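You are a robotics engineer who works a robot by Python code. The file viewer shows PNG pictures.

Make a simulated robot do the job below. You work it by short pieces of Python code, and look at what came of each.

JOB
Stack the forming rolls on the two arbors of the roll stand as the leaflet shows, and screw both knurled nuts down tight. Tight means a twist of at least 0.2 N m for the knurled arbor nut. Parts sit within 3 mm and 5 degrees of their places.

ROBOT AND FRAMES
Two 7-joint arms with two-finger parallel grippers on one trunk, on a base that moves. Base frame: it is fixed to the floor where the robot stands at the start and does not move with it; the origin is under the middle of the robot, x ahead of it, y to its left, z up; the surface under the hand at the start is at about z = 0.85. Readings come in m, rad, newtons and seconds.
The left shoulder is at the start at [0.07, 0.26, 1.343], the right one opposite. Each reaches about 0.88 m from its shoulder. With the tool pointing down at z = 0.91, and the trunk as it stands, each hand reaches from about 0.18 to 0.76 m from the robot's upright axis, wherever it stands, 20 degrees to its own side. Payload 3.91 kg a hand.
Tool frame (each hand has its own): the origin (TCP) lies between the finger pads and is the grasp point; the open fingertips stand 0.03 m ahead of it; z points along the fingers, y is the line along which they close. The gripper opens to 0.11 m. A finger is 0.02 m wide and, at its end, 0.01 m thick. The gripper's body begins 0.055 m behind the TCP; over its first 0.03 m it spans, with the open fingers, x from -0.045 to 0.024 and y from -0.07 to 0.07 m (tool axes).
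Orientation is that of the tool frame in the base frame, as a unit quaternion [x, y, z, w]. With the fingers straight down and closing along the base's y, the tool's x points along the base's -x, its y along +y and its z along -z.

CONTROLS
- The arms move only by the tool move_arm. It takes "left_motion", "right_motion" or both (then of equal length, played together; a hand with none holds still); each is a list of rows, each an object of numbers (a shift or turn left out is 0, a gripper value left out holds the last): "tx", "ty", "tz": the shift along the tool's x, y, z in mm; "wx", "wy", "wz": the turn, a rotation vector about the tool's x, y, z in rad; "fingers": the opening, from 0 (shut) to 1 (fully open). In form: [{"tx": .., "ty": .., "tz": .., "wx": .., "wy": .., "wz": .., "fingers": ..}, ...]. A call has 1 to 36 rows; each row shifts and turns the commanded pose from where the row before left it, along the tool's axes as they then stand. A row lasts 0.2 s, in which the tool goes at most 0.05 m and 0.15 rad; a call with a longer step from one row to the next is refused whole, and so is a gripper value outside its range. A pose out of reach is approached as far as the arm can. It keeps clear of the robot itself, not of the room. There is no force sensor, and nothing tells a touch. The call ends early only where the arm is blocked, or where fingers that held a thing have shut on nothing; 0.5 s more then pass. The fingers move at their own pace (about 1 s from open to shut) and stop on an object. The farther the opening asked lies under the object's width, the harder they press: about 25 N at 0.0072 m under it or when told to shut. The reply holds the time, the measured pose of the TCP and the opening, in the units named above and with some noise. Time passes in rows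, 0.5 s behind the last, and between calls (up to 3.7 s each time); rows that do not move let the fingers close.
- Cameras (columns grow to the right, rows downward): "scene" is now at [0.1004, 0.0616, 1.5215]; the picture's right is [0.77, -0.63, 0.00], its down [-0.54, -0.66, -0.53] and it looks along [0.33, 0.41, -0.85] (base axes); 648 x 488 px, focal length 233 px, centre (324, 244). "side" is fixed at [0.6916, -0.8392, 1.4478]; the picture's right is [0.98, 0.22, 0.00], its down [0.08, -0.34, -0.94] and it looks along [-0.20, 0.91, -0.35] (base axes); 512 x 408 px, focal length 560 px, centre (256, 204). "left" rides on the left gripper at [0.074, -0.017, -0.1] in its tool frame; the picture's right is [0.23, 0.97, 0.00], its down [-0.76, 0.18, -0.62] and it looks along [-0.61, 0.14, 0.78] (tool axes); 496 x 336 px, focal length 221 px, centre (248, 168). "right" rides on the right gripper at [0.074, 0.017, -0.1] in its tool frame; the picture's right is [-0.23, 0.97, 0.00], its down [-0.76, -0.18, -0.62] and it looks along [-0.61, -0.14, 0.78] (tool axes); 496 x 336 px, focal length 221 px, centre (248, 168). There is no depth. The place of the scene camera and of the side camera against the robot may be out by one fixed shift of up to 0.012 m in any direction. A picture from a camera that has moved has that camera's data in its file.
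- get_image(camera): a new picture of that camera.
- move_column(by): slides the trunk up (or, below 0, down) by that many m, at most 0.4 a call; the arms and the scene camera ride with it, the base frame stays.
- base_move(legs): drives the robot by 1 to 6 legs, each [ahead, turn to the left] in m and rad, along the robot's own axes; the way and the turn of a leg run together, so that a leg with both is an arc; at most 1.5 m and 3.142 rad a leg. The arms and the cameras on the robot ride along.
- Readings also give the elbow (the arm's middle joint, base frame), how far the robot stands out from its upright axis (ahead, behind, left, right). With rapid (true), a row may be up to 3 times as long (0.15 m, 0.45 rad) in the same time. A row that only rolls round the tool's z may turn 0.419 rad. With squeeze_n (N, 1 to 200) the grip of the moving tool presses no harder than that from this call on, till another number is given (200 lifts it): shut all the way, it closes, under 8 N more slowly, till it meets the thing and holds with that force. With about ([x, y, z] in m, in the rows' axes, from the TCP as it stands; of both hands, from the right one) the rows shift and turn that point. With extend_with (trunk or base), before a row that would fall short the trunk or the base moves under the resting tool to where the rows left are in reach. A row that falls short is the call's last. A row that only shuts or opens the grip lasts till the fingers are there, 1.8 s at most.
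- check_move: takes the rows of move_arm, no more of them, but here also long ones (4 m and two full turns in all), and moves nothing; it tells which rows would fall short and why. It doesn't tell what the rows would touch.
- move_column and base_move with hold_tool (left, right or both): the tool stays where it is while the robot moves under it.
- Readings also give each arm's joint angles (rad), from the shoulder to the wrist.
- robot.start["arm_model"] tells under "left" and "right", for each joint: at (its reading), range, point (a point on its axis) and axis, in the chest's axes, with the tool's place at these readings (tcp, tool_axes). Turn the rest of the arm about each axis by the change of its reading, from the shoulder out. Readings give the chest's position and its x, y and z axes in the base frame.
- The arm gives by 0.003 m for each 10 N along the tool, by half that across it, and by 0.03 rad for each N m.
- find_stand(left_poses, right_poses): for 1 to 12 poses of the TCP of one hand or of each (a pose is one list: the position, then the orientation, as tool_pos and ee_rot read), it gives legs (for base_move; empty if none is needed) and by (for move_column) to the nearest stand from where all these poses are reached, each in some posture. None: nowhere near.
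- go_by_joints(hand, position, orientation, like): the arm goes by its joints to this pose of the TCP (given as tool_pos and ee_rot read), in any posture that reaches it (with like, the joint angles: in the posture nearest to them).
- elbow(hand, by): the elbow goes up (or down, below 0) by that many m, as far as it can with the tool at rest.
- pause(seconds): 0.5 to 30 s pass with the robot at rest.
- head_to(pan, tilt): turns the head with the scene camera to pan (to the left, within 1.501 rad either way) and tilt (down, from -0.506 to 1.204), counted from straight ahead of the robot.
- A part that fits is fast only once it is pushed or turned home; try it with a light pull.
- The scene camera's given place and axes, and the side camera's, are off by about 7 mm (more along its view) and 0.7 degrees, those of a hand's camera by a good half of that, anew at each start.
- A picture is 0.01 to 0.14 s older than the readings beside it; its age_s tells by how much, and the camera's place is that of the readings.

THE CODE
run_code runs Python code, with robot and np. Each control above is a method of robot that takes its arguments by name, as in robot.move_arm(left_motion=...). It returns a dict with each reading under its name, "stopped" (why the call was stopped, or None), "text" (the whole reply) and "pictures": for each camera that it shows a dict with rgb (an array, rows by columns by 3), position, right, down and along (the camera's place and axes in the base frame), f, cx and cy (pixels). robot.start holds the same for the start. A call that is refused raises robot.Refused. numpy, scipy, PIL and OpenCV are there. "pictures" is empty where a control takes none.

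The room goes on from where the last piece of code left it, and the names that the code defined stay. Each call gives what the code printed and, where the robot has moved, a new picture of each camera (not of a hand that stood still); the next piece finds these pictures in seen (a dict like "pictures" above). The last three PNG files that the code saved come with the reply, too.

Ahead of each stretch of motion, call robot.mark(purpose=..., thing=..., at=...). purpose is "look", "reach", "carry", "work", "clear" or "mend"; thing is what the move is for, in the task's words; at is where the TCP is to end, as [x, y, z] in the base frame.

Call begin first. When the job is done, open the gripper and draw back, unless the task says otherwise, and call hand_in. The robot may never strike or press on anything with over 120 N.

Request:
begin()

```text
The code runs in /workdir/runs/start0.
time_s: 0.0
left_tool_pos: [0.3225, 0.4863, 1.1646]
left_ee_rot: [0.0, 1.0, 0.001, 0.001]
left_finger_gap: 0.11
left_joint angles: [-0.143, 2.14, -0.058, 2.316, -1.025, 0.265, 2.416]
left_elbow: [0.1303, 0.5798, 1.5387]
right_tool_pos: [0.3167, 0.0146, 1.2542]
right_ee_rot: [0.0, 1.0, 0.0, 0.0]
right_finger_gap: 0.1102
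right_joint angles: [2.194, -0.021, -1.529, 2.142, -1.22, 0.527, -2.44]
right_elbow: [0.3748, -0.2197, 1.5637]
trunk travel left (down, up): [-0.853, 0.087]
robot x, y, heading: [-0.0018, -0.0005, 0.003]
stands out: [0.459, 0.284, 0.664, 0.323]
chest position: [0.0004, 0.0012, 1.343]
chest axes: [[1.0, 0.0, -0.0001], [0.0, 1.0, -0.0002], [0.0001, 0.0002, 1.0]]
head pan, tilt: [0.885, 1.016]
at 0 s; pictures: scene, right, left, side
```

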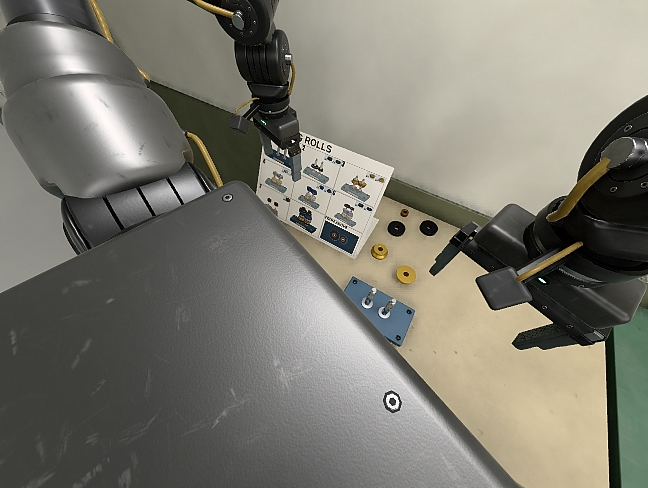

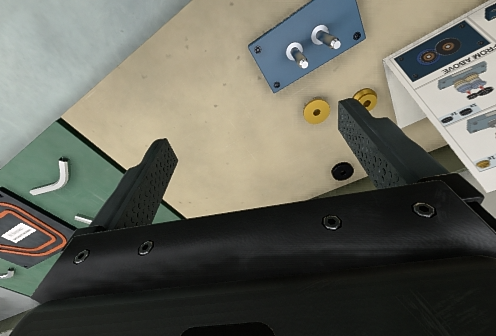

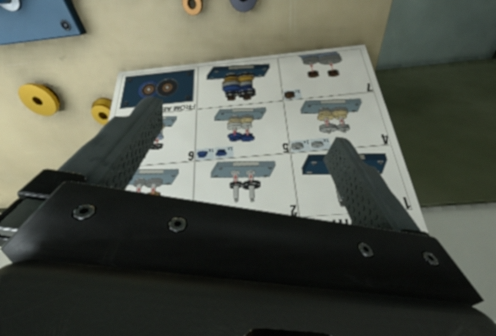

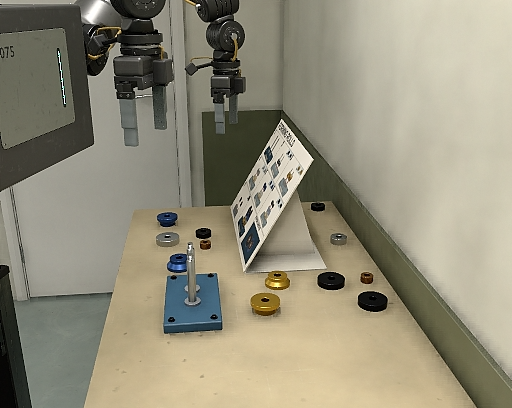

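```python
import numpy as np, cv2
from PIL import Image
print(robot.start.keys())
print(robot.start['text'])
print(robot.start['arm_model'])
def save(img,name,box=None,s=3):
    a=img if isinstance(img,np.ndarray) else img['rgb']
    if box: a=a[box[1]:box[3],box[0]:box[2]]
    im=Image.fromarray(np.asarray(a).astype(np.uint8)); im=im.resize((int(im.width*s),int(im.height*s)),Image.LANCZOS); im.save(name)
P=robot.start['pictures']
for k in P: print(k,{a:b for a,b in P[k].items() if a!='rgb'})
save(P['scene'],'a.png',(240,120,450,360),5)
save(P['side'],'b.png',(120,100,420,350),4)
save(P['left'],'c.png',(100,30,430,250),4)
```

```text
dict_keys(['stopped', 'text', 'time_s', 'left_tool_pos', 'left_ee_rot', 'left_finger_gap', 'left_joint angles', 'left_elbow', 'right_tool_pos', 'right_ee_rot', 'right_finger_gap', 'right_joint angles', 'right_elbow', 'trunk travel left (down, up)', 'robot x, y, heading', 'stands out', 'chest position', 'chest axes', 'head pan, tilt', 'pictures', 'arm_model'])
time_s: 0.0
left_tool_pos: [0.3225, 0.4863, 1.1646]
left_ee_rot: [0.0, 1.0, 0.001, 0.001]
left_finger_gap: 0.11
left_joint angles: [-0.143, 2.14, -0.058, 2.316, -1.025, 0.265, 2.416]
left_elbow: [0.1303, 0.5798, 1.5387]
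right_tool_pos: [0.3167, 0.0146, 1.2542]
right_ee_rot: [0.0, 1.0, 0.0, 0.0]
right_finger_gap: 0.1102
right_joint angles: [2.194, -0.021, -1.529, 2.142, -1.22, 0.527, -2.44]
right_elbow: [0.3748, -0.2197, 1.5637]
trunk travel left (down, up): [-0.853, 0.087]
robot x, y, heading: [-0.0018, -0.0005, 0.003]
stands out: [0.459, 0.284, 0.664, 0.323]
chest position: [0.0004, 0.0012, 1.343]
chest axes: [[1.0, 0.0, -0.0001], [0.0, 1.0, -0.0002], [0.0001, 0.0002, 1.0]]
head pan, tilt: [0.885, 1.016]
{'left': {'at': [-0.14294, 2.13908, -0.0576, 2.3164, -1.02468, 0.26581, 2.41571], 'range': [[-1.15192, 2.96706], [-0.40143, 2.56563], [-2.56563, 2.56563], [0.03491, 2.51327], [-1.46608, 1.46608], [-2.00713, 2.00713], [-3.00197, 3.00197]], 'point': [[0.0698, 0.1875, 0.0001], [0.0698, 0.2598, 0.0001], [0.0785, 0.3555, 0.0606], [0.1293, 0.5797, 0.1959], [0.3069, 0.4721, 0.0877], [0.3221, 0.4856, 0.0129], [0.3221, 0.4856, -0.0421]], 'axis': [[0.0, -1.0, -0.0002], [0.9898, 0.0, -0.1423], [-0.0766, -0.8427, -0.5329], [-0.1767, 0.5375, -0.8245], [-0.722, -0.6401, -0.2626], [-0.6634, 0.7483, 0.0001], [0.0002, 0.0, 1.0]], 'slides': [False, False, False, False, False, False, False], 'tcp': [0.3221, 0.4856, -0.1771], 'tool_axes': [[-1.0, 0.0005, 0.0002], [0.0005, 1.0, 0.0], [-0.0002, 0.0, -1.0]]}, 'right': {'at': [2.19423, -0.02094, -1.52908, 2.141, -1.21981, 0.52709, -2.44014], 'range': [[-1.15192, 2.96706], [-0.40143, 2.56563], [-2.56563, 2.56563], [0.03491, 2.51327], [-1.46608, 1.46608], [-2.00713, 2.00713], [-3.00197, 3.00197]], 'point': [[0.0698, -0.1881, 0.0], [0.0698, -0.2605, 0.0], [0.162, -0.2581, 0.0663], [0.3757, -0.2216, 0.2216], [0.2864, -0.0118, 0.1684], [0.3162, 0.0134, 0.1014], [0.3162, 0.0134, 0.0464]], 'axis': [[0.0, -1.0, -0.0002], [0.584, 0.0002, -0.8118], [0.8116, 0.0208, 0.5839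], [-0.5828, -0.0419, 0.8116], [0.6609, 0.5567, 0.5033], [-0.6444, 0.7647, 0.0004], [0.0, 0.0006, -1.0]], 'slides': [False, False, False, False, False, False, False], 'tcp': [0.3162, 0.0135, -0.0886], 'tool_axes': [[-1.0, 0.0012, 0.0], [0.0012, 1.0, 0.0006], [0.0, 0.0006, -1.0]]}}
scene {'position': array([0.1004, 0.0616, 1.5215]), 'right': array([ 7.733e-01, -6.340e-01,  1.000e-04]), 'down': array([-0.5391, -0.6575, -0.5263]), 'along': array([ 0.3338,  0.407 , -0.8503]), 'f': 233.3, 'cx': 324.0, 'cy': 244.0, 'age_s': 0.032}
right {'position': array([0.2425, 0.0298, 1.354 ]), 'right': array([ 0.2283,  0.9736, -0.001 ]), 'down': array([ 0.7608, -0.1778,  0.6241]), 'along': array([ 0.6075, -0.1432, -0.7814]), 'f': 220.6, 'cx': 248.0, 'cy': 168.0, 'age_s': 0.036}
left {'position': array([0.2483, 0.4689, 1.2663]), 'right': array([-2.278e-01,  9.737e-01, -7.000e-04]), 'down': array([0.7615, 0.1786, 0.6231]), 'along': array([ 0.6068,  0.1414, -0.7822]), 'f': 220.6, 'cx': 248.0, 'cy': 168.0, 'age_s': 0.033}
side {'position': array([ 0.6916, -0.8392,  1.4478]), 'right': array([0.9758, 0.2187, 0.    ]), 'down': array([ 0.0772, -0.3443, -0.9357]), 'along': array([-0.2046,  0.913 , -0.3528]), 'f': 560.5, 'cx': 256.0, 'cy': 204.0, 'age_s': 0.064}
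at 0 s; pictures: a.png, b.png, c.png
```

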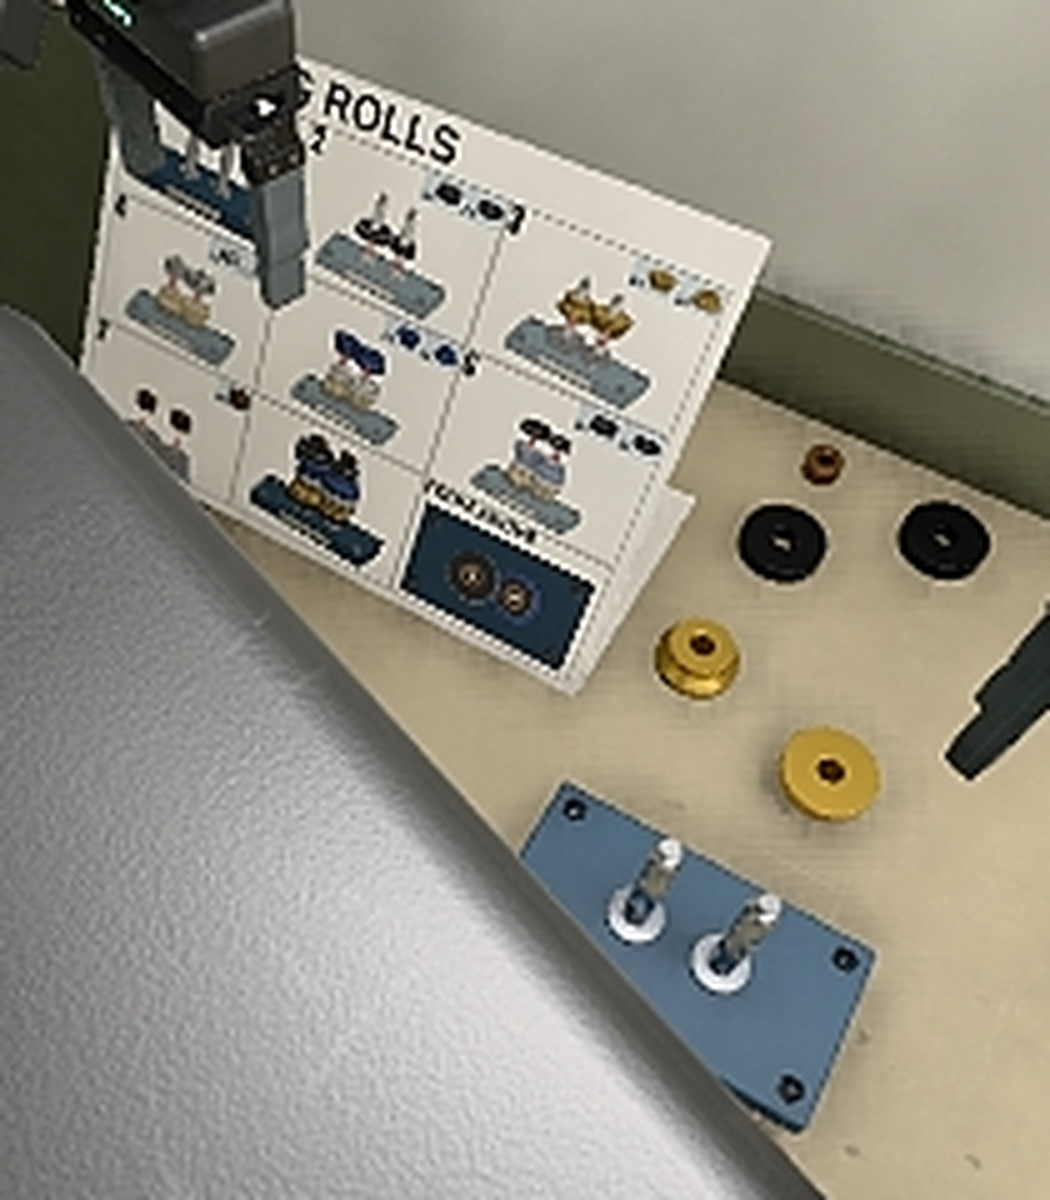

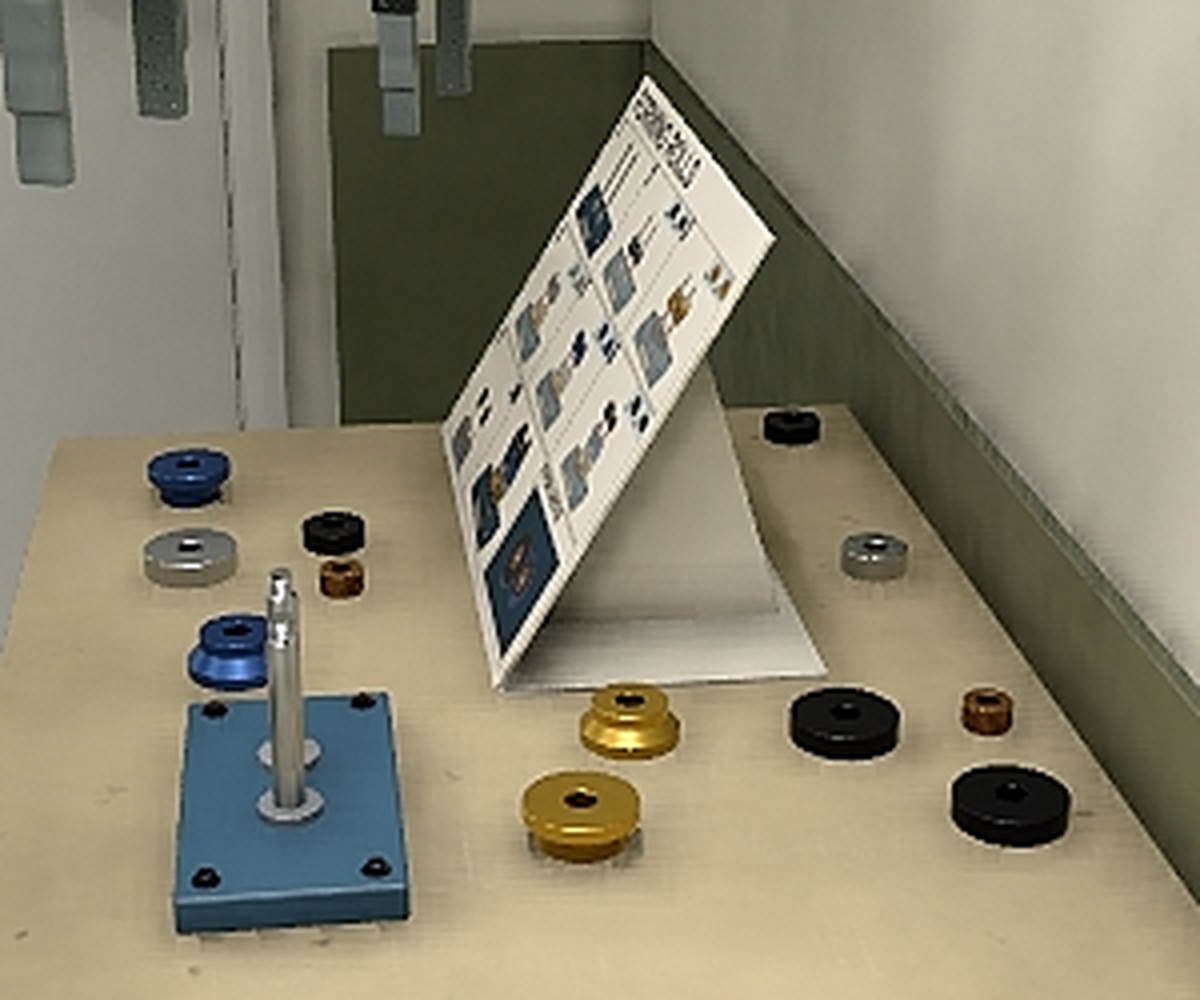

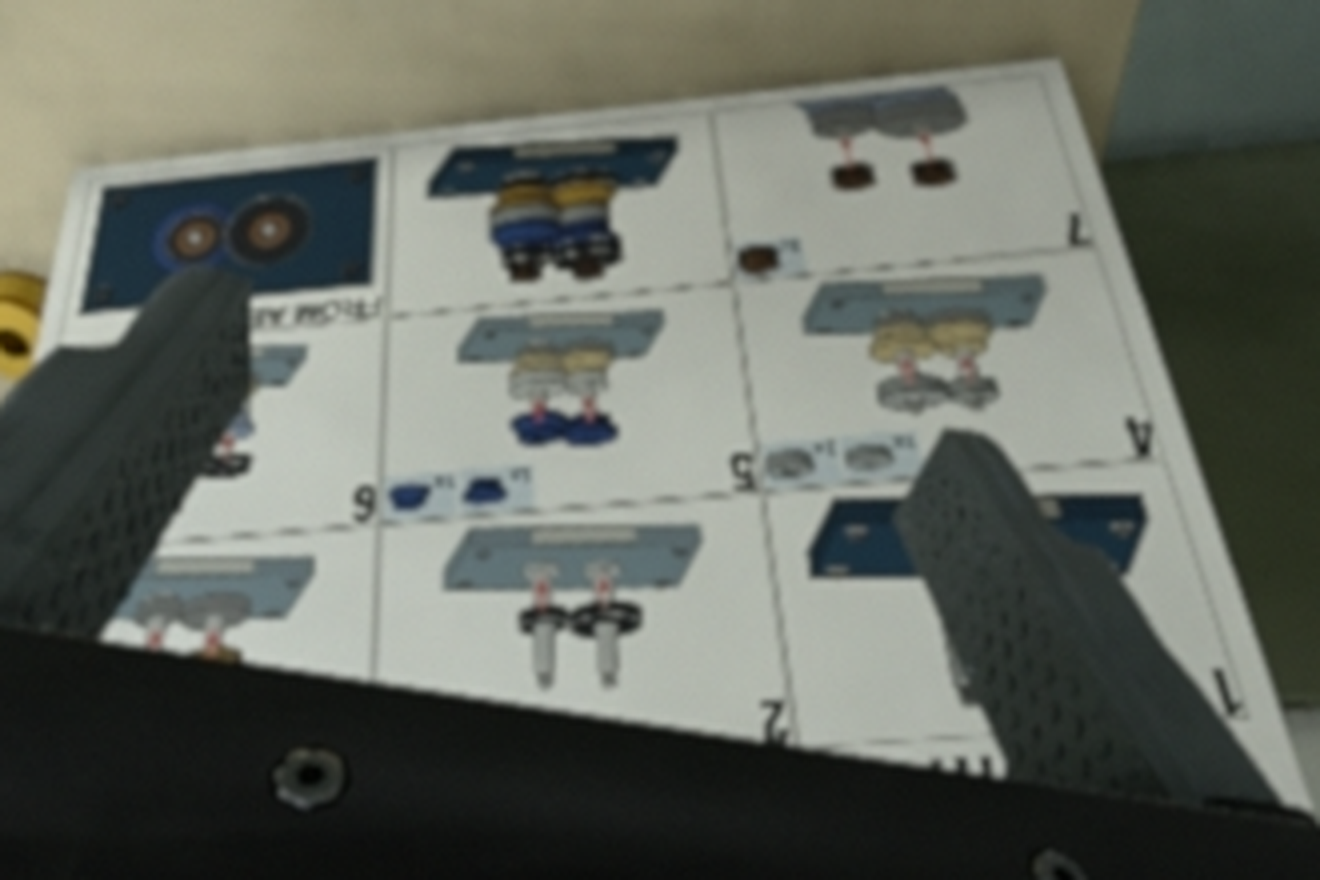

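```python
from scipy.spatial.transform import Rotation as Rot
def ray(c,u,v):
    d=np.array(c['along'])+np.array(c['right'])*(u-c['cx'])/c['f']+np.array(c['down'])*(v-c['cy'])/c['f']
    return np.array(c['position']),d/np.linalg.norm(d)
def onz(c,u,v,z):
    o,d=ray(c,u,v); return o+d*(z-o[2])/d[2]
def proj(c,p):
    q=np.asarray(p)-np.array(c['position'])
    z=q@np.array(c['along'])
    return np.stack([c['cx']+c['f']*(q@np.array(c['right']))/z, c['cy']+c['f']*(q@np.array(c['down']))/z],-1)
def tri(obs):
    A=np.zeros((3,3));b=np.zeros(3);R=[]
    for c,u,v in obs:
        o,d=ray(c,u,v);M=np.eye(3)-np.outer(d,d);A+=M;b+=M@o;R.append((o,M))
    p=np.linalg.solve(A,b)
    return p,[np.linalg.norm(M@(p-o)) for o,M in R]
def avg(cam,n=6):
    L=[];
    for i in range(n):
        r=robot.get_image(camera=cam); L.append(r['pictures'][cam])
    c=dict(L[-1]); c['rgb']=np.mean([l['rgb'].astype(float) for l in L],0)
    for k in ('position','right','down','along'): c[k]=np.mean([l[k] for l in L],0)
    return c
r=robot.get_image(camera='side'); print(r['text'], r.keys())
A0={k:avg(k,6) for k in ['scene','side','left','right']}
save(A0['side'],'a.png',(140,190,400,340),5)
save(np.rot90(A0['left']['rgb'],2),'b.png',(60,100,496,336),3)
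save(A0['right'],'c.png',(230,0,496,200),4)
```

```text
taken dict_keys(['stopped', 'text', 'taken', 'pictures'])
at 0 s; pictures: a.png, b.png, c.png
```

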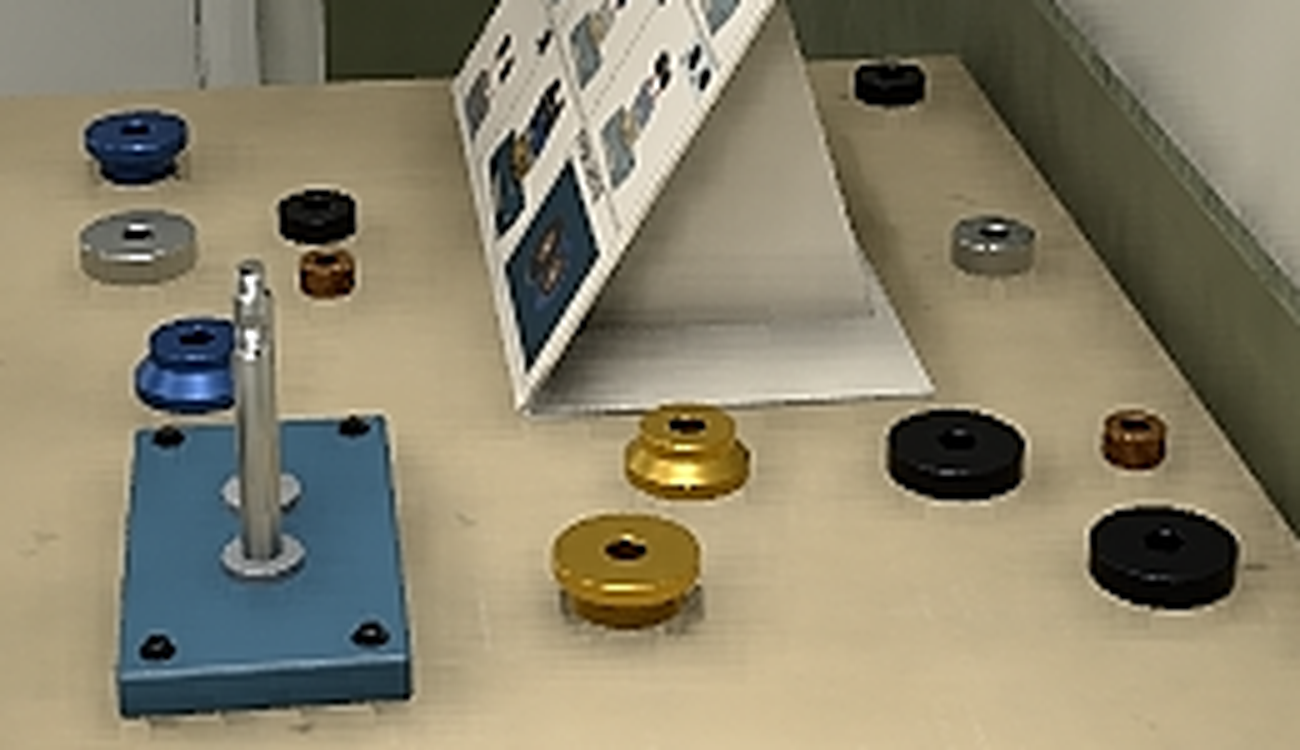

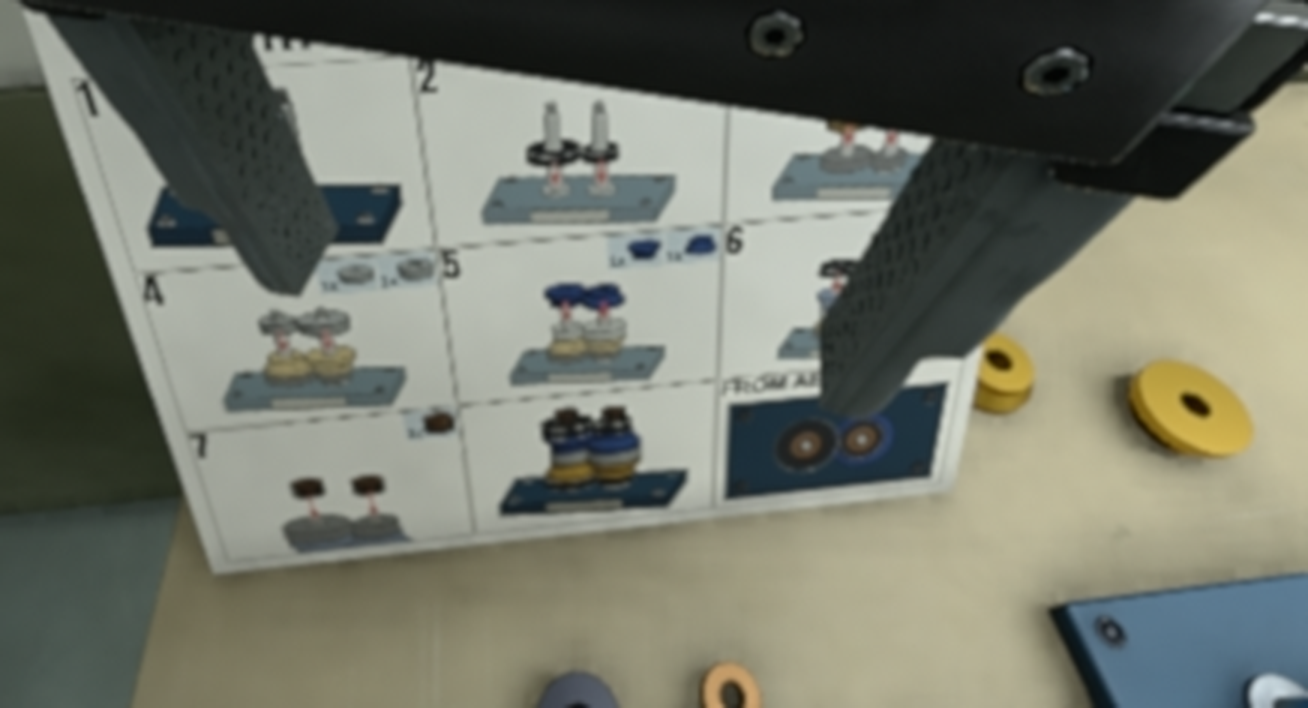

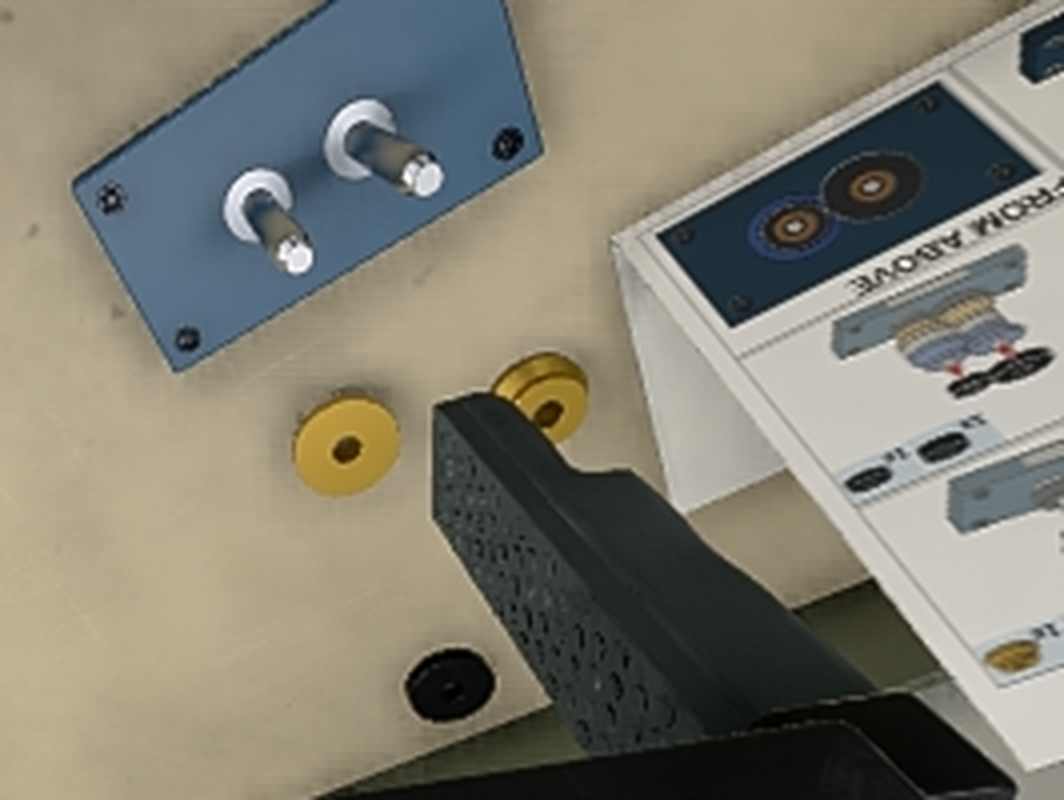

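```python
np.set_printoptions(precision=4,suppress=True,linewidth=160)
S=A0['side'];C=A0['scene'];Rr=A0['right'];Lf=A0['left']
sp=lambda x,y:(S,140+x/5,190+y/5)
cp=lambda x,y:(C,240+x/5,120+y/5)
rp=lambda x,y:(Rr,230+x/4,y/4)
lp=lambda x,y:(Lf,496-(60+x/3),336-(100+y/3))
print('goldW',tri([sp(626,549),cp(831,770),rp(347,449),lp(1195,404)]))
print('goldN',tri([sp(686,425),cp(703,645),rp(548,413),lp(997,360)]))
print('bl1',tri([sp(956,438),cp(783,541)]))
print('bl2',tri([sp(1163,540),cp(945,538),rp(453,690)]))
print('nut2',tri([sp(1134,425),cp(826,460)]))
print('arbR top',tri([sp(254,322),cp(768,906),rp(296,259)]))
print('arbL top',tri([sp(250,268),cp(670,850),rp(426,180)]))
print('arbR base',tri([sp(262,553),cp(722,963),rp(257,205)]))
print('arbL base',tri([sp(261,490),cp(637,915),rp(362,138)]))
for n,p in dict(blueW=(135,130),silL=(138,233),bs1=(317,205),nut1=(327,260),blueN=(196,338),goldN=(686,425),goldW=(626,549),bl1=(956,438),bl2=(1163,540),nut2=(1134,425),silS=(993,230),bs2=(889,74)).items():
    print(n,onz(*sp(*p),0.868))
sq=lambda x,y:(S,120+x/4,100+y/4)
print('leaf BR',tri([sq(497,690),cp(573,694),rp(612,236),lp(945,492)]))
print('leaf TR',tri([sq(774,238),cp(771,240)]))
print('leaf BL',tri([sq(442,428),lp(213,573)]))
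print('leaf TL',onz(*sq(645,77),1.09))
for n,p in dict(tFL=(58,438),tBL=(848,403),tF=(0,665),tB=(1200,910),footB=(826,672)).items(): print(n,onz(*sq(*p),0.85))
```

```text
goldW (array([0.4896, 0.1316, 0.8697]), [np.float64(0.0041097313575490435), np.float64(0.006837342946175235), np.float64(0.004874051290881167), np.float64(0.005009197502041158)])
goldN (array([0.4939, 0.2433, 0.8686]), [np.float64(0.0035620697773045356), np.float64(0.006120463108212101), np.float64(0.005144794514489371), np.float64(0.00408508258276381)])
bl1 (array([0.6086, 0.2737, 0.8529]), [np.float64(0.005882792788777882), np.float64(0.0058827927887779305)])
bl2 (array([0.7022, 0.2036, 0.8552]), [np.float64(0.0033156336712940834), np.float64(0.009646354122975659), np.float64(0.006365883509595353)])
nut2 (array([0.6862, 0.3013, 0.8547]), [np.float64(0.004661008209563126), np.float64(0.004661008209563211)])
arbR top (array([0.3499, 0.0958, 0.9691]), [np.float64(0.0022831017489295543), np.float64(0.005622094503268328), np.float64(0.0034355049150727205)])
arbL top (array([0.3326, 0.1459, 0.9689]), [np.float64(0.0007393788906802604), np.float64(0.004575998254413972), np.float64(0.003912241400381317)])
arbR base (array([0.3498, 0.0961, 0.8666]), [np.float64(0.0012323324757956761), np.float64(0.004896713181276809), np.float64(0.0037479828948675945)])
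arbL base (array([0.3324, 0.1467, 0.866 ]), [np.float64(0.0009002344712657042), np.float64(0.00522627749736548), np.float64(0.004353334442906537)])
blueW [0.135  0.5152 0.868 ]
silL [0.1876 0.3831 0.868 ]
bs1 [0.2654 0.4372 0.868 ]
nut1 [0.2912 0.3726 0.868 ]
blueN [0.2578 0.2752 0.868 ]
goldN [0.4973 0.2404 0.868 ]
goldW [0.4933 0.1307 0.868 ]
bl1 [0.6141 0.2543 0.868 ]
bl2 [0.7045 0.1854 0.868 ]
nut2 [0.6892 0.2835 0.868 ]
silS [0.6111 0.4819 0.868 ]
bs2 [0.533  0.6943 0.868 ]
leaf BR (array([0.4109, 0.276 , 0.8485]), [np.float64(0.00374550875215778), np.float64(0.004741909779710089), np.float64(0.004889582229283214), np.float64(0.004289185745363098)])
leaf TR (array([0.5561, 0.3258, 1.1083]), [np.float64(0.0028368221565633215), np.float64(0.0028368221565631658)])
leaf BL (array([0.2722, 0.6774, 0.8453]), [np.float64(0.001089043439835221), np.float64(0.0010890434398353173)])
leaf TL [0.3998 0.8115 1.09  ]
tFL [0.0056 0.5847 0.85  ]
tBL [0.5664 0.7865 0.85  ]
tF [0.1251 0.2363 0.85  ]
tB [0.7963 0.1245 0.85  ]
footB [0.5966 0.3329 0.85  ]
at 0 s; pictures: none, as the robot has not moved
```

```python
def rect(c,pts,W=1272,H=900):
    M=cv2.getPerspectiveTransform(np.float32([[0,0],[W,0],[W,H],[0,H]]),np.float32(pts)-0.5)
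    return cv2.warpPerspective(c['rgb'].astype(np.float32),M,(W,H),flags=cv2.INTER_CUBIC|cv2.WARP_INVERSE_MAP).clip(0,255)
BR=np.array([0.4109,0.276,0.8485]);BL=np.array([0.2722,0.6774,0.8485]);TR=np.array([0.5561,0.3258,1.1083]);TL=TR+BL-BR
for n,c in (('a',C),('b',Lf)):
    save(rect(c,proj(c,np.array([TL,TR,BR,BL]))),n+'.png',s=1)
save(np.vstack([np.pad(S['rgb'],((0,0),(0,136),(0,0))),C['rgb']]),'c.png',s=2)
```

```text
at 0 s; pictures: a.png, b.png, c.png
```

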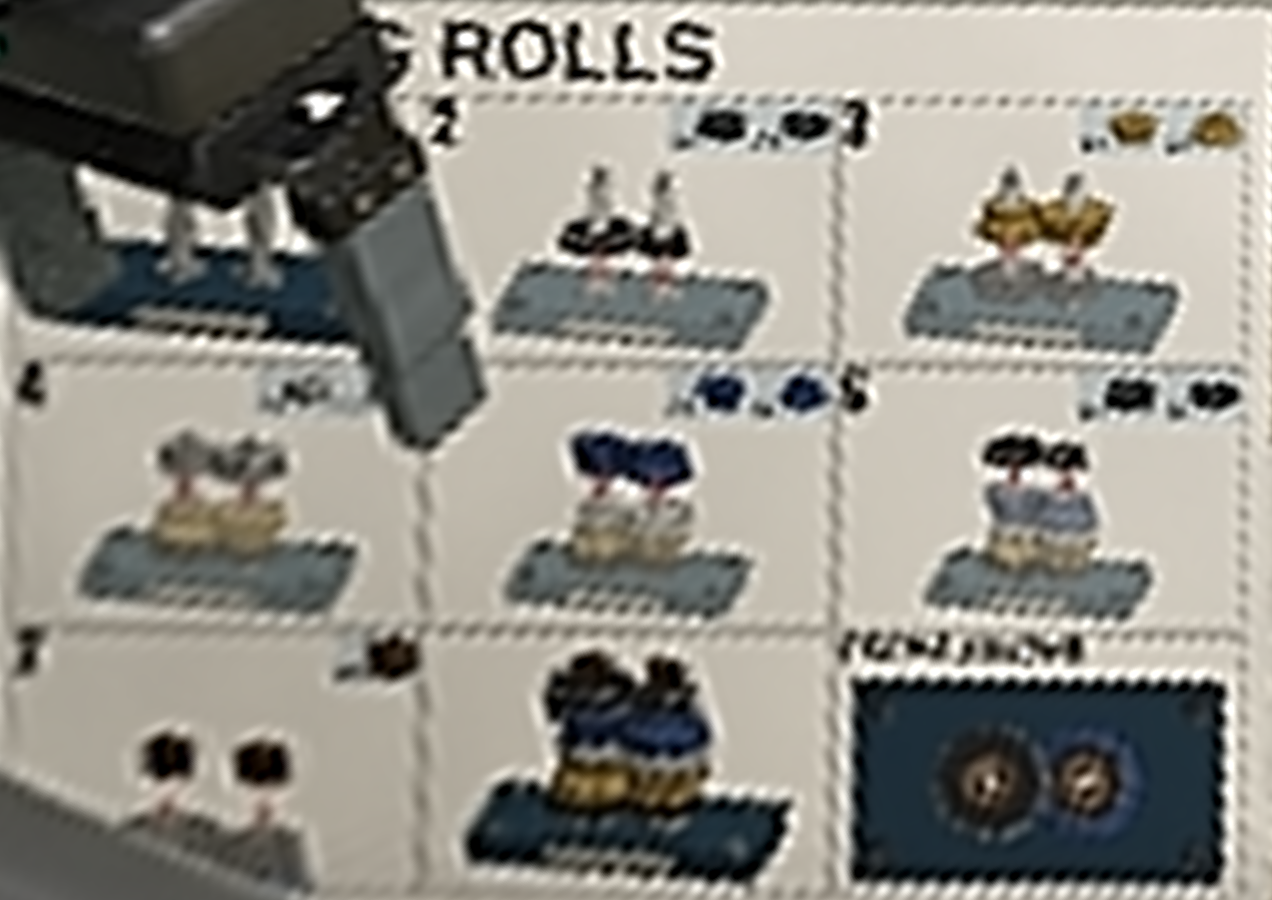

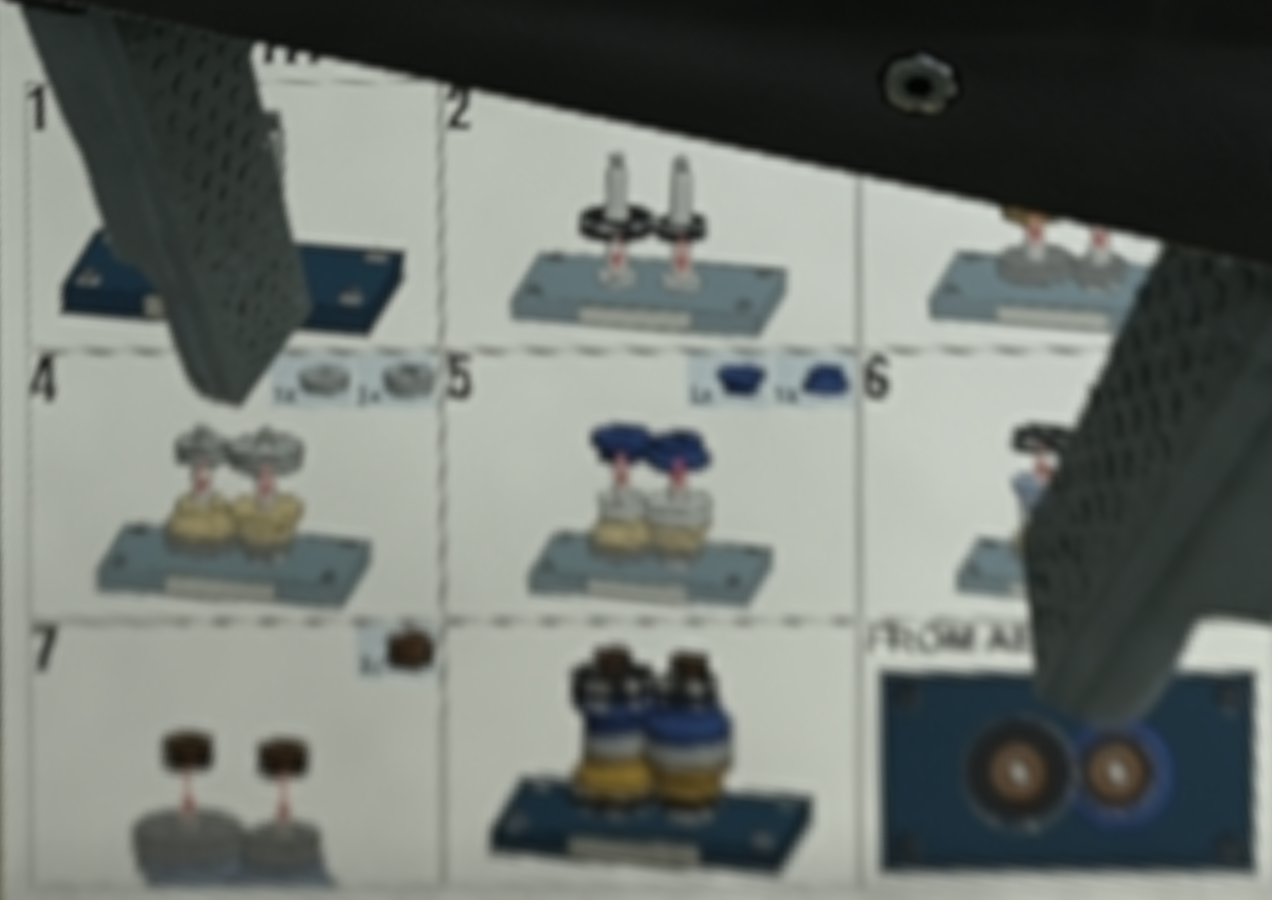

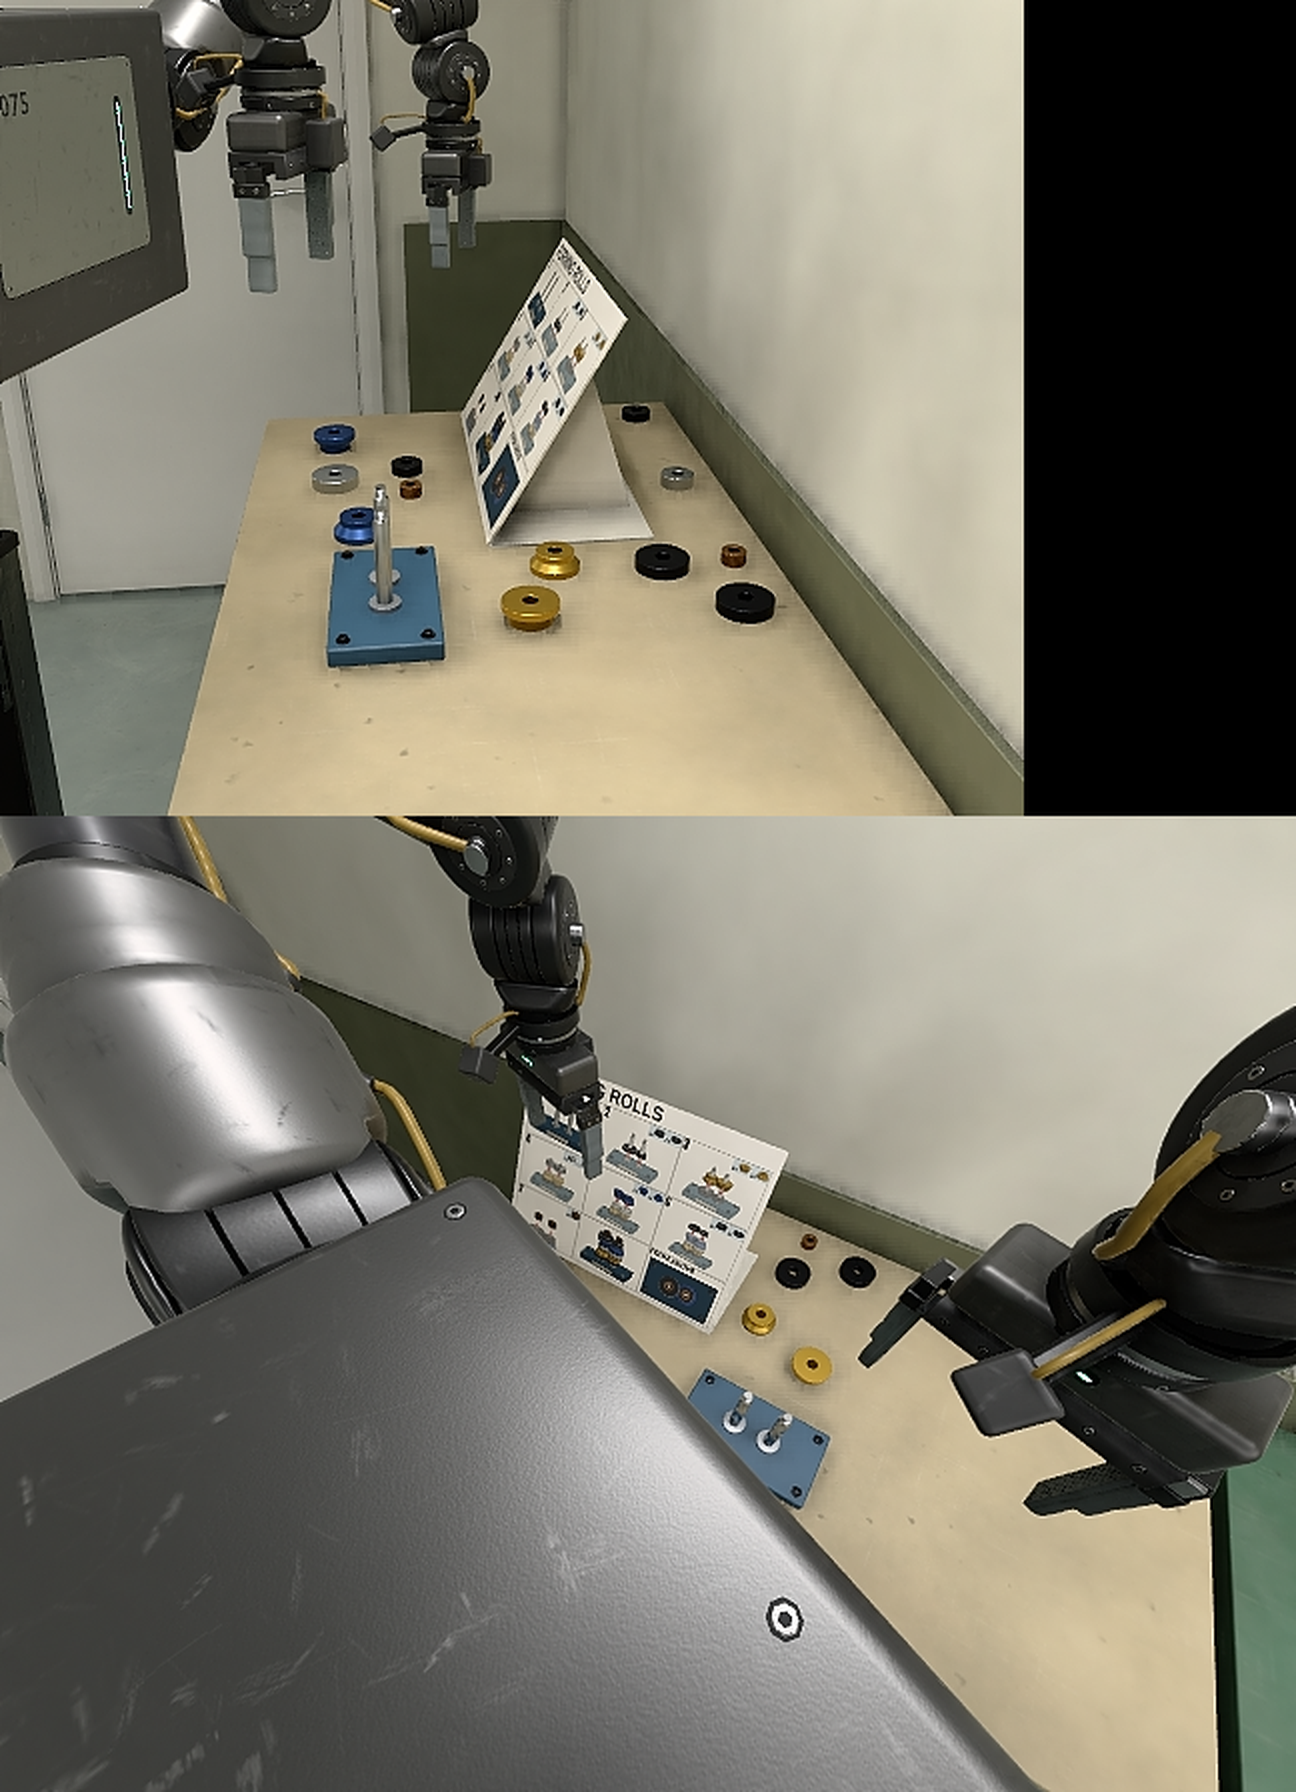

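```python
def plane(c,p,q):
    o,a=ray(c,*p);_,b=ray(c,*q);n=np.cross(a,b);n/=np.linalg.norm(n);return n,n@o
ang=np.radians(19.0);U=np.array([np.cos(ang),np.sin(ang),0]);V=np.array([-np.sin(ang),np.cos(ang),0]);Z=np.array([0,0,1.])
T=np.array([U,V,Z])
uv=lambda p:T@np.asarray(p); xy=lambda q:T.T@np.asarray(q,float)
n1,d1=plane(S,(283,111),(512,376));n2,d2=plane(C,(150,79.5),(495,212))
for v in (0,0.3,0.6): print('dado',uv(np.linalg.solve(np.array([n1,n2,V]),[d1,d2,v])))
n1,d1=plane(S,(332,201),(477,408));n2,d2=plane(C,(385,197),(450,225))
for v in (0,0.3): print('back edge',uv(np.linalg.solve(np.array([n1,n2,V]),[d1,d2,v])))
for p in [(134,210),(84,408),(332,201),(477,408)]: print(uv(onz(S,*p,0.848)))
for p in (BR,BL,TR,TL): print(uv(p))
# chest corner
o,d=ray(S,94,144); 
for y in (-0.2,-0.15,0,0.15,0.2): print(o+d*(y-o[1])/d[1])
o,d=ray(C,242,181)
for z in (1.40,1.42,1.44): print(o+d*(z-o[2])/d[2])
save(S,'a.png',(60,0,280,160),6)
save(Rr,'b.png',s=2.5)
save(Lf,'c.png',s=2.5)
```

```text
dado [0.8014 0.     0.9477]
dado [0.7902 0.3    0.9558]
dado [0.779  0.6    0.9639]
back edge [ 0.8454 -0.      0.7765]
back edge [0.8334 0.3    0.7914]
[0.194  0.5523 0.848 ]
[ 0.1944 -0.2952  0.848 ]
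[0.7925 0.5623 0.848 ]
[ 0.7972 -0.3625  0.848 ]
[0.4784 0.1272 0.8485]
[0.4779 0.5519 0.8485]
[0.6319 0.127  1.1083]
[0.6314 0.5517 1.1083]
[ 0.3348 -0.2     1.2657]
[ 0.3069 -0.15    1.2514]
[0.2232 0.     1.2087]
[0.1395 0.15   1.1659]
[0.1116 0.2    1.1517]
[0.136  0.2001 1.4   ]
[0.1301 0.1773 1.42  ]
[0.1243 0.1545 1.44  ]
at 0 s; pictures: a.png, b.png, c.png
```

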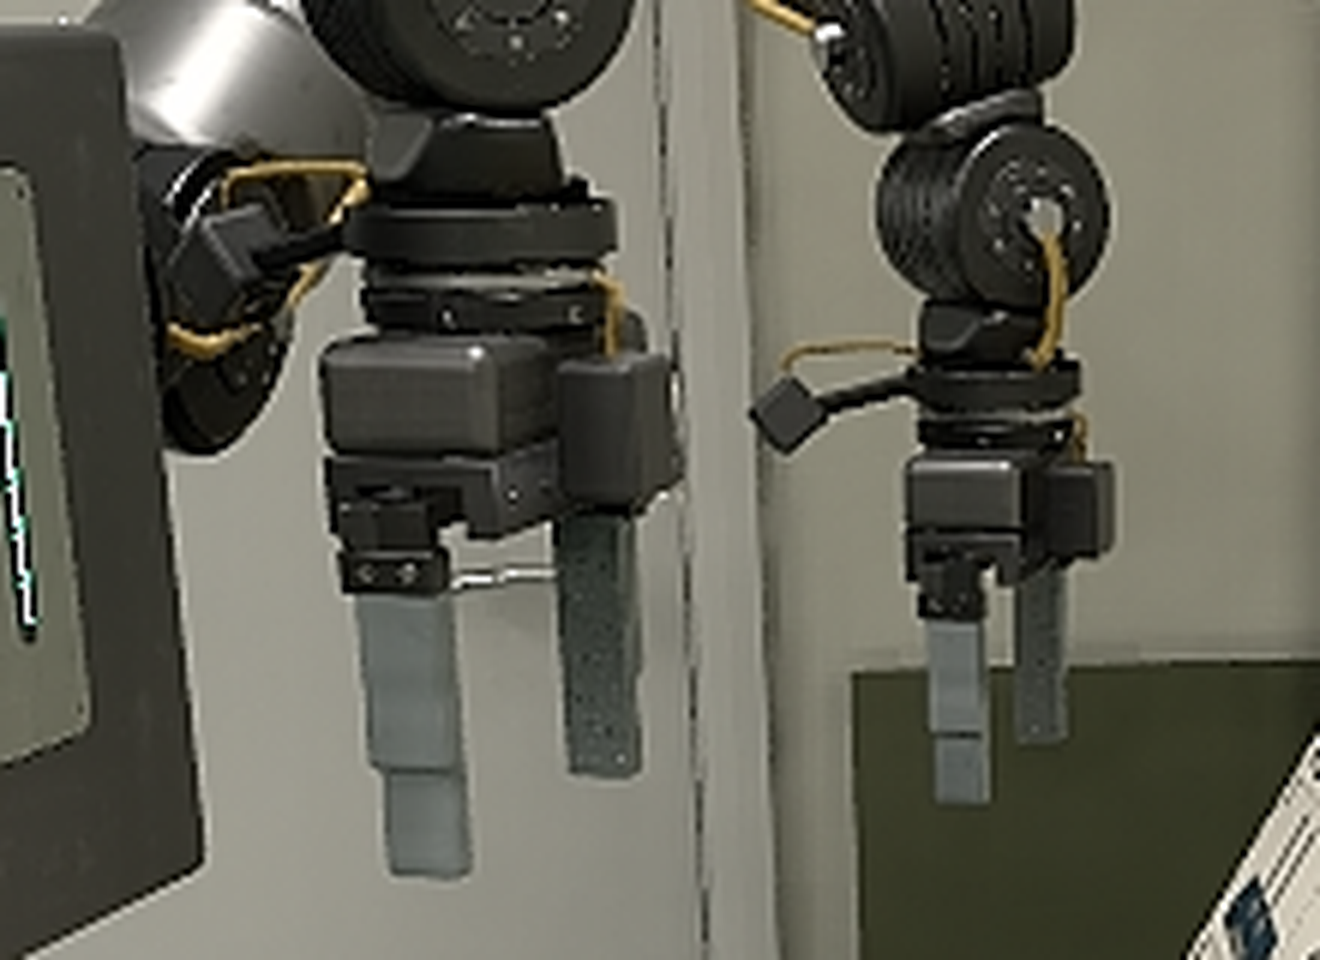

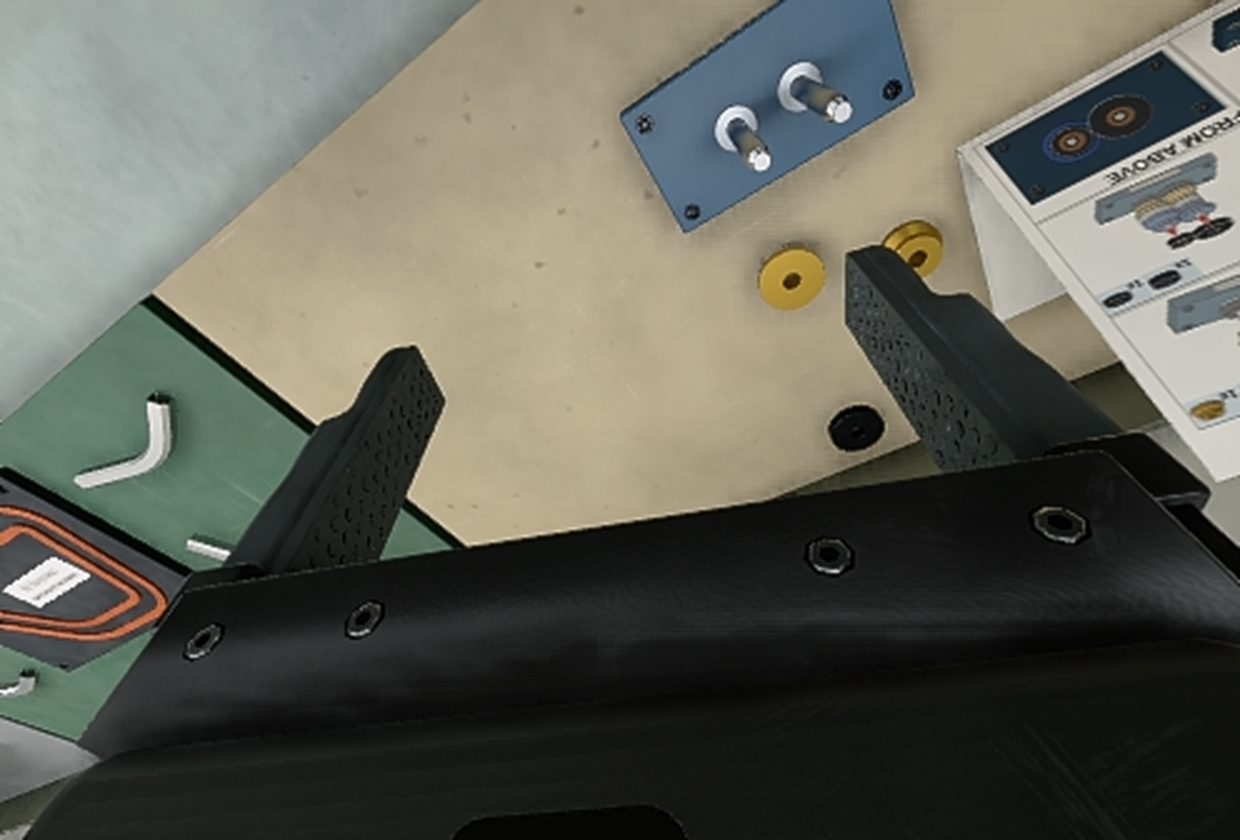

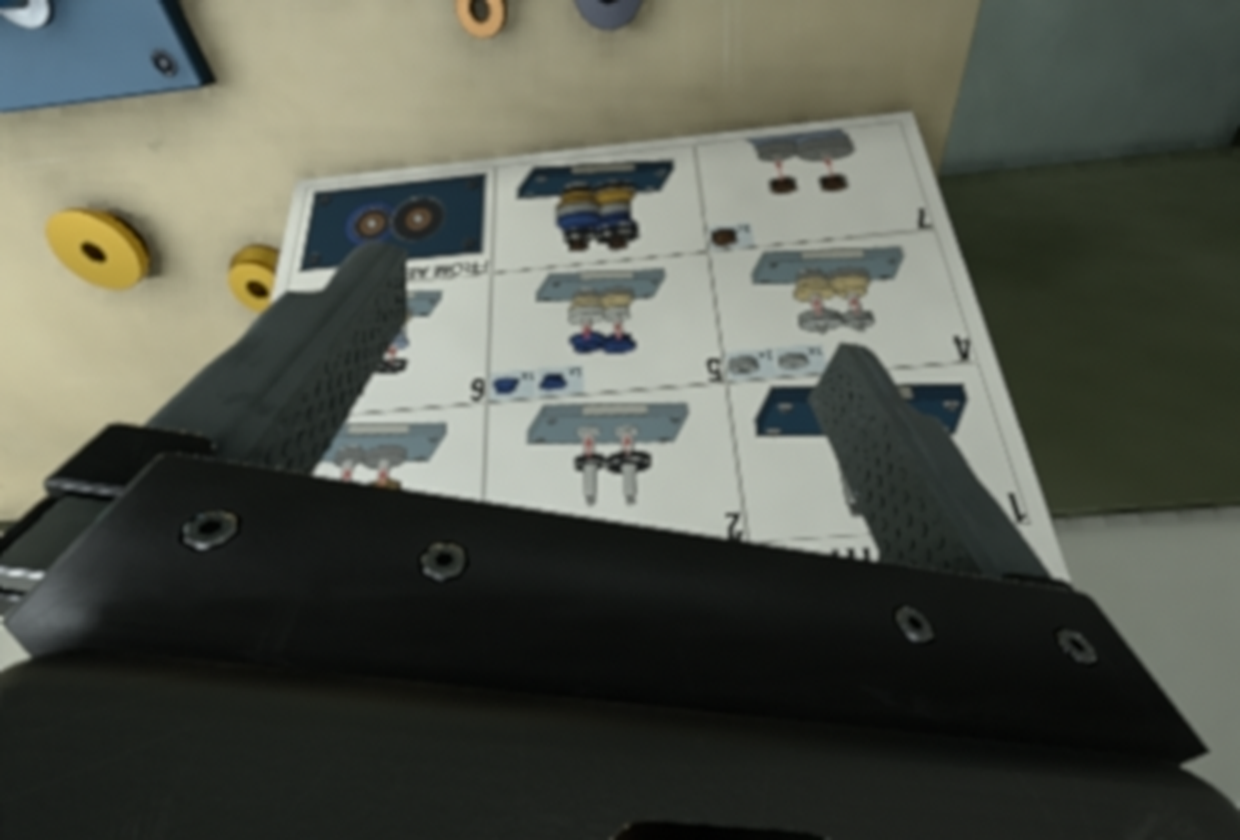

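```python
for i in range(4):
    r=robot.get_image(camera='left');c=r['pictures']['left'];print(c['position'],c['right'],c['along'],c['age_s'],r['taken'],c['rgb'].dtype,c['rgb'][100,100])
def camR(c): return np.array([c['right'],c['down'],c['along']]).T
for h in ('left','right'):
    Rt=Rot.from_quat(robot.start[h+'_ee_rot']).as_matrix();pt=np.array(robot.start[h+'_tool_pos'])
    print(h,Rt.T@(A0[h]['position']-pt),(Rt.T@camR(A0[h])).T)
r=robot.check_move(left_motion=[dict(tx=-200,ty=-200,tz=0),dict(tz=200)]);print(r)
print(robot.start['left_ee_rot'],robot.start['left_joint angles'])
print([m for m in dir(robot) if not m.startswith('_')])
```

```text
[0.2483 0.4689 1.2663] [-0.2278  0.9737 -0.0007] [ 0.6068  0.1414 -0.7822] 0.033  uint8 [147 124  49]
[0.2483 0.4689 1.2663] [-0.2278  0.9737 -0.0007] [ 0.6068  0.1414 -0.7822] 0.033  uint8 [149 125  49]
[0.2483 0.4689 1.2663] [-0.2278  0.9737 -0.0007] [ 0.6068  0.1414 -0.7822] 0.033  uint8 [143 121  47]
[0.2483 0.4689 1.2663] [-0.2278  0.9737 -0.0007] [ 0.6068  0.1414 -0.7822] 0.033  uint8 [150 126  48]
left [ 0.074  -0.0172 -0.1019] [[ 0.2278  0.9737  0.0022]
 [-0.7627  0.1798 -0.6212]
 [-0.6052  0.1398  0.7837]]
right [ 0.0742  0.0152 -0.0998] [[-0.2283  0.9736  0.001 ]
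 [-0.7608 -0.1778 -0.6241]
 [-0.6075 -0.1432  0.7814]]
{'stopped': None, 'text': 'left hand would fall short: row 2 (row 2: joint 1, 2 at its end (1 is at the shoulder); short by 0.119 m and 0.0 rad; another posture of the arm reaches the last pose; with extend_with the robot looks for a place from which the rows are in reach)', 'left hand would fall short': 'row 2 (row 2: joint 1, 2 at its end (1 is at the shoulder); short by 0.119 m and 0.0 rad; another posture of the arm reaches the last pose; with extend_with the robot looks for a place from which the rows are in reach)', 'pictures': {}}
[0.0, 1.0, 0.001, 0.001] [-0.143, 2.14, -0.058, 2.316, -1.025, 0.265, 2.416]
['Refused', 'start']
at 0 s; pictures: scene, side
```

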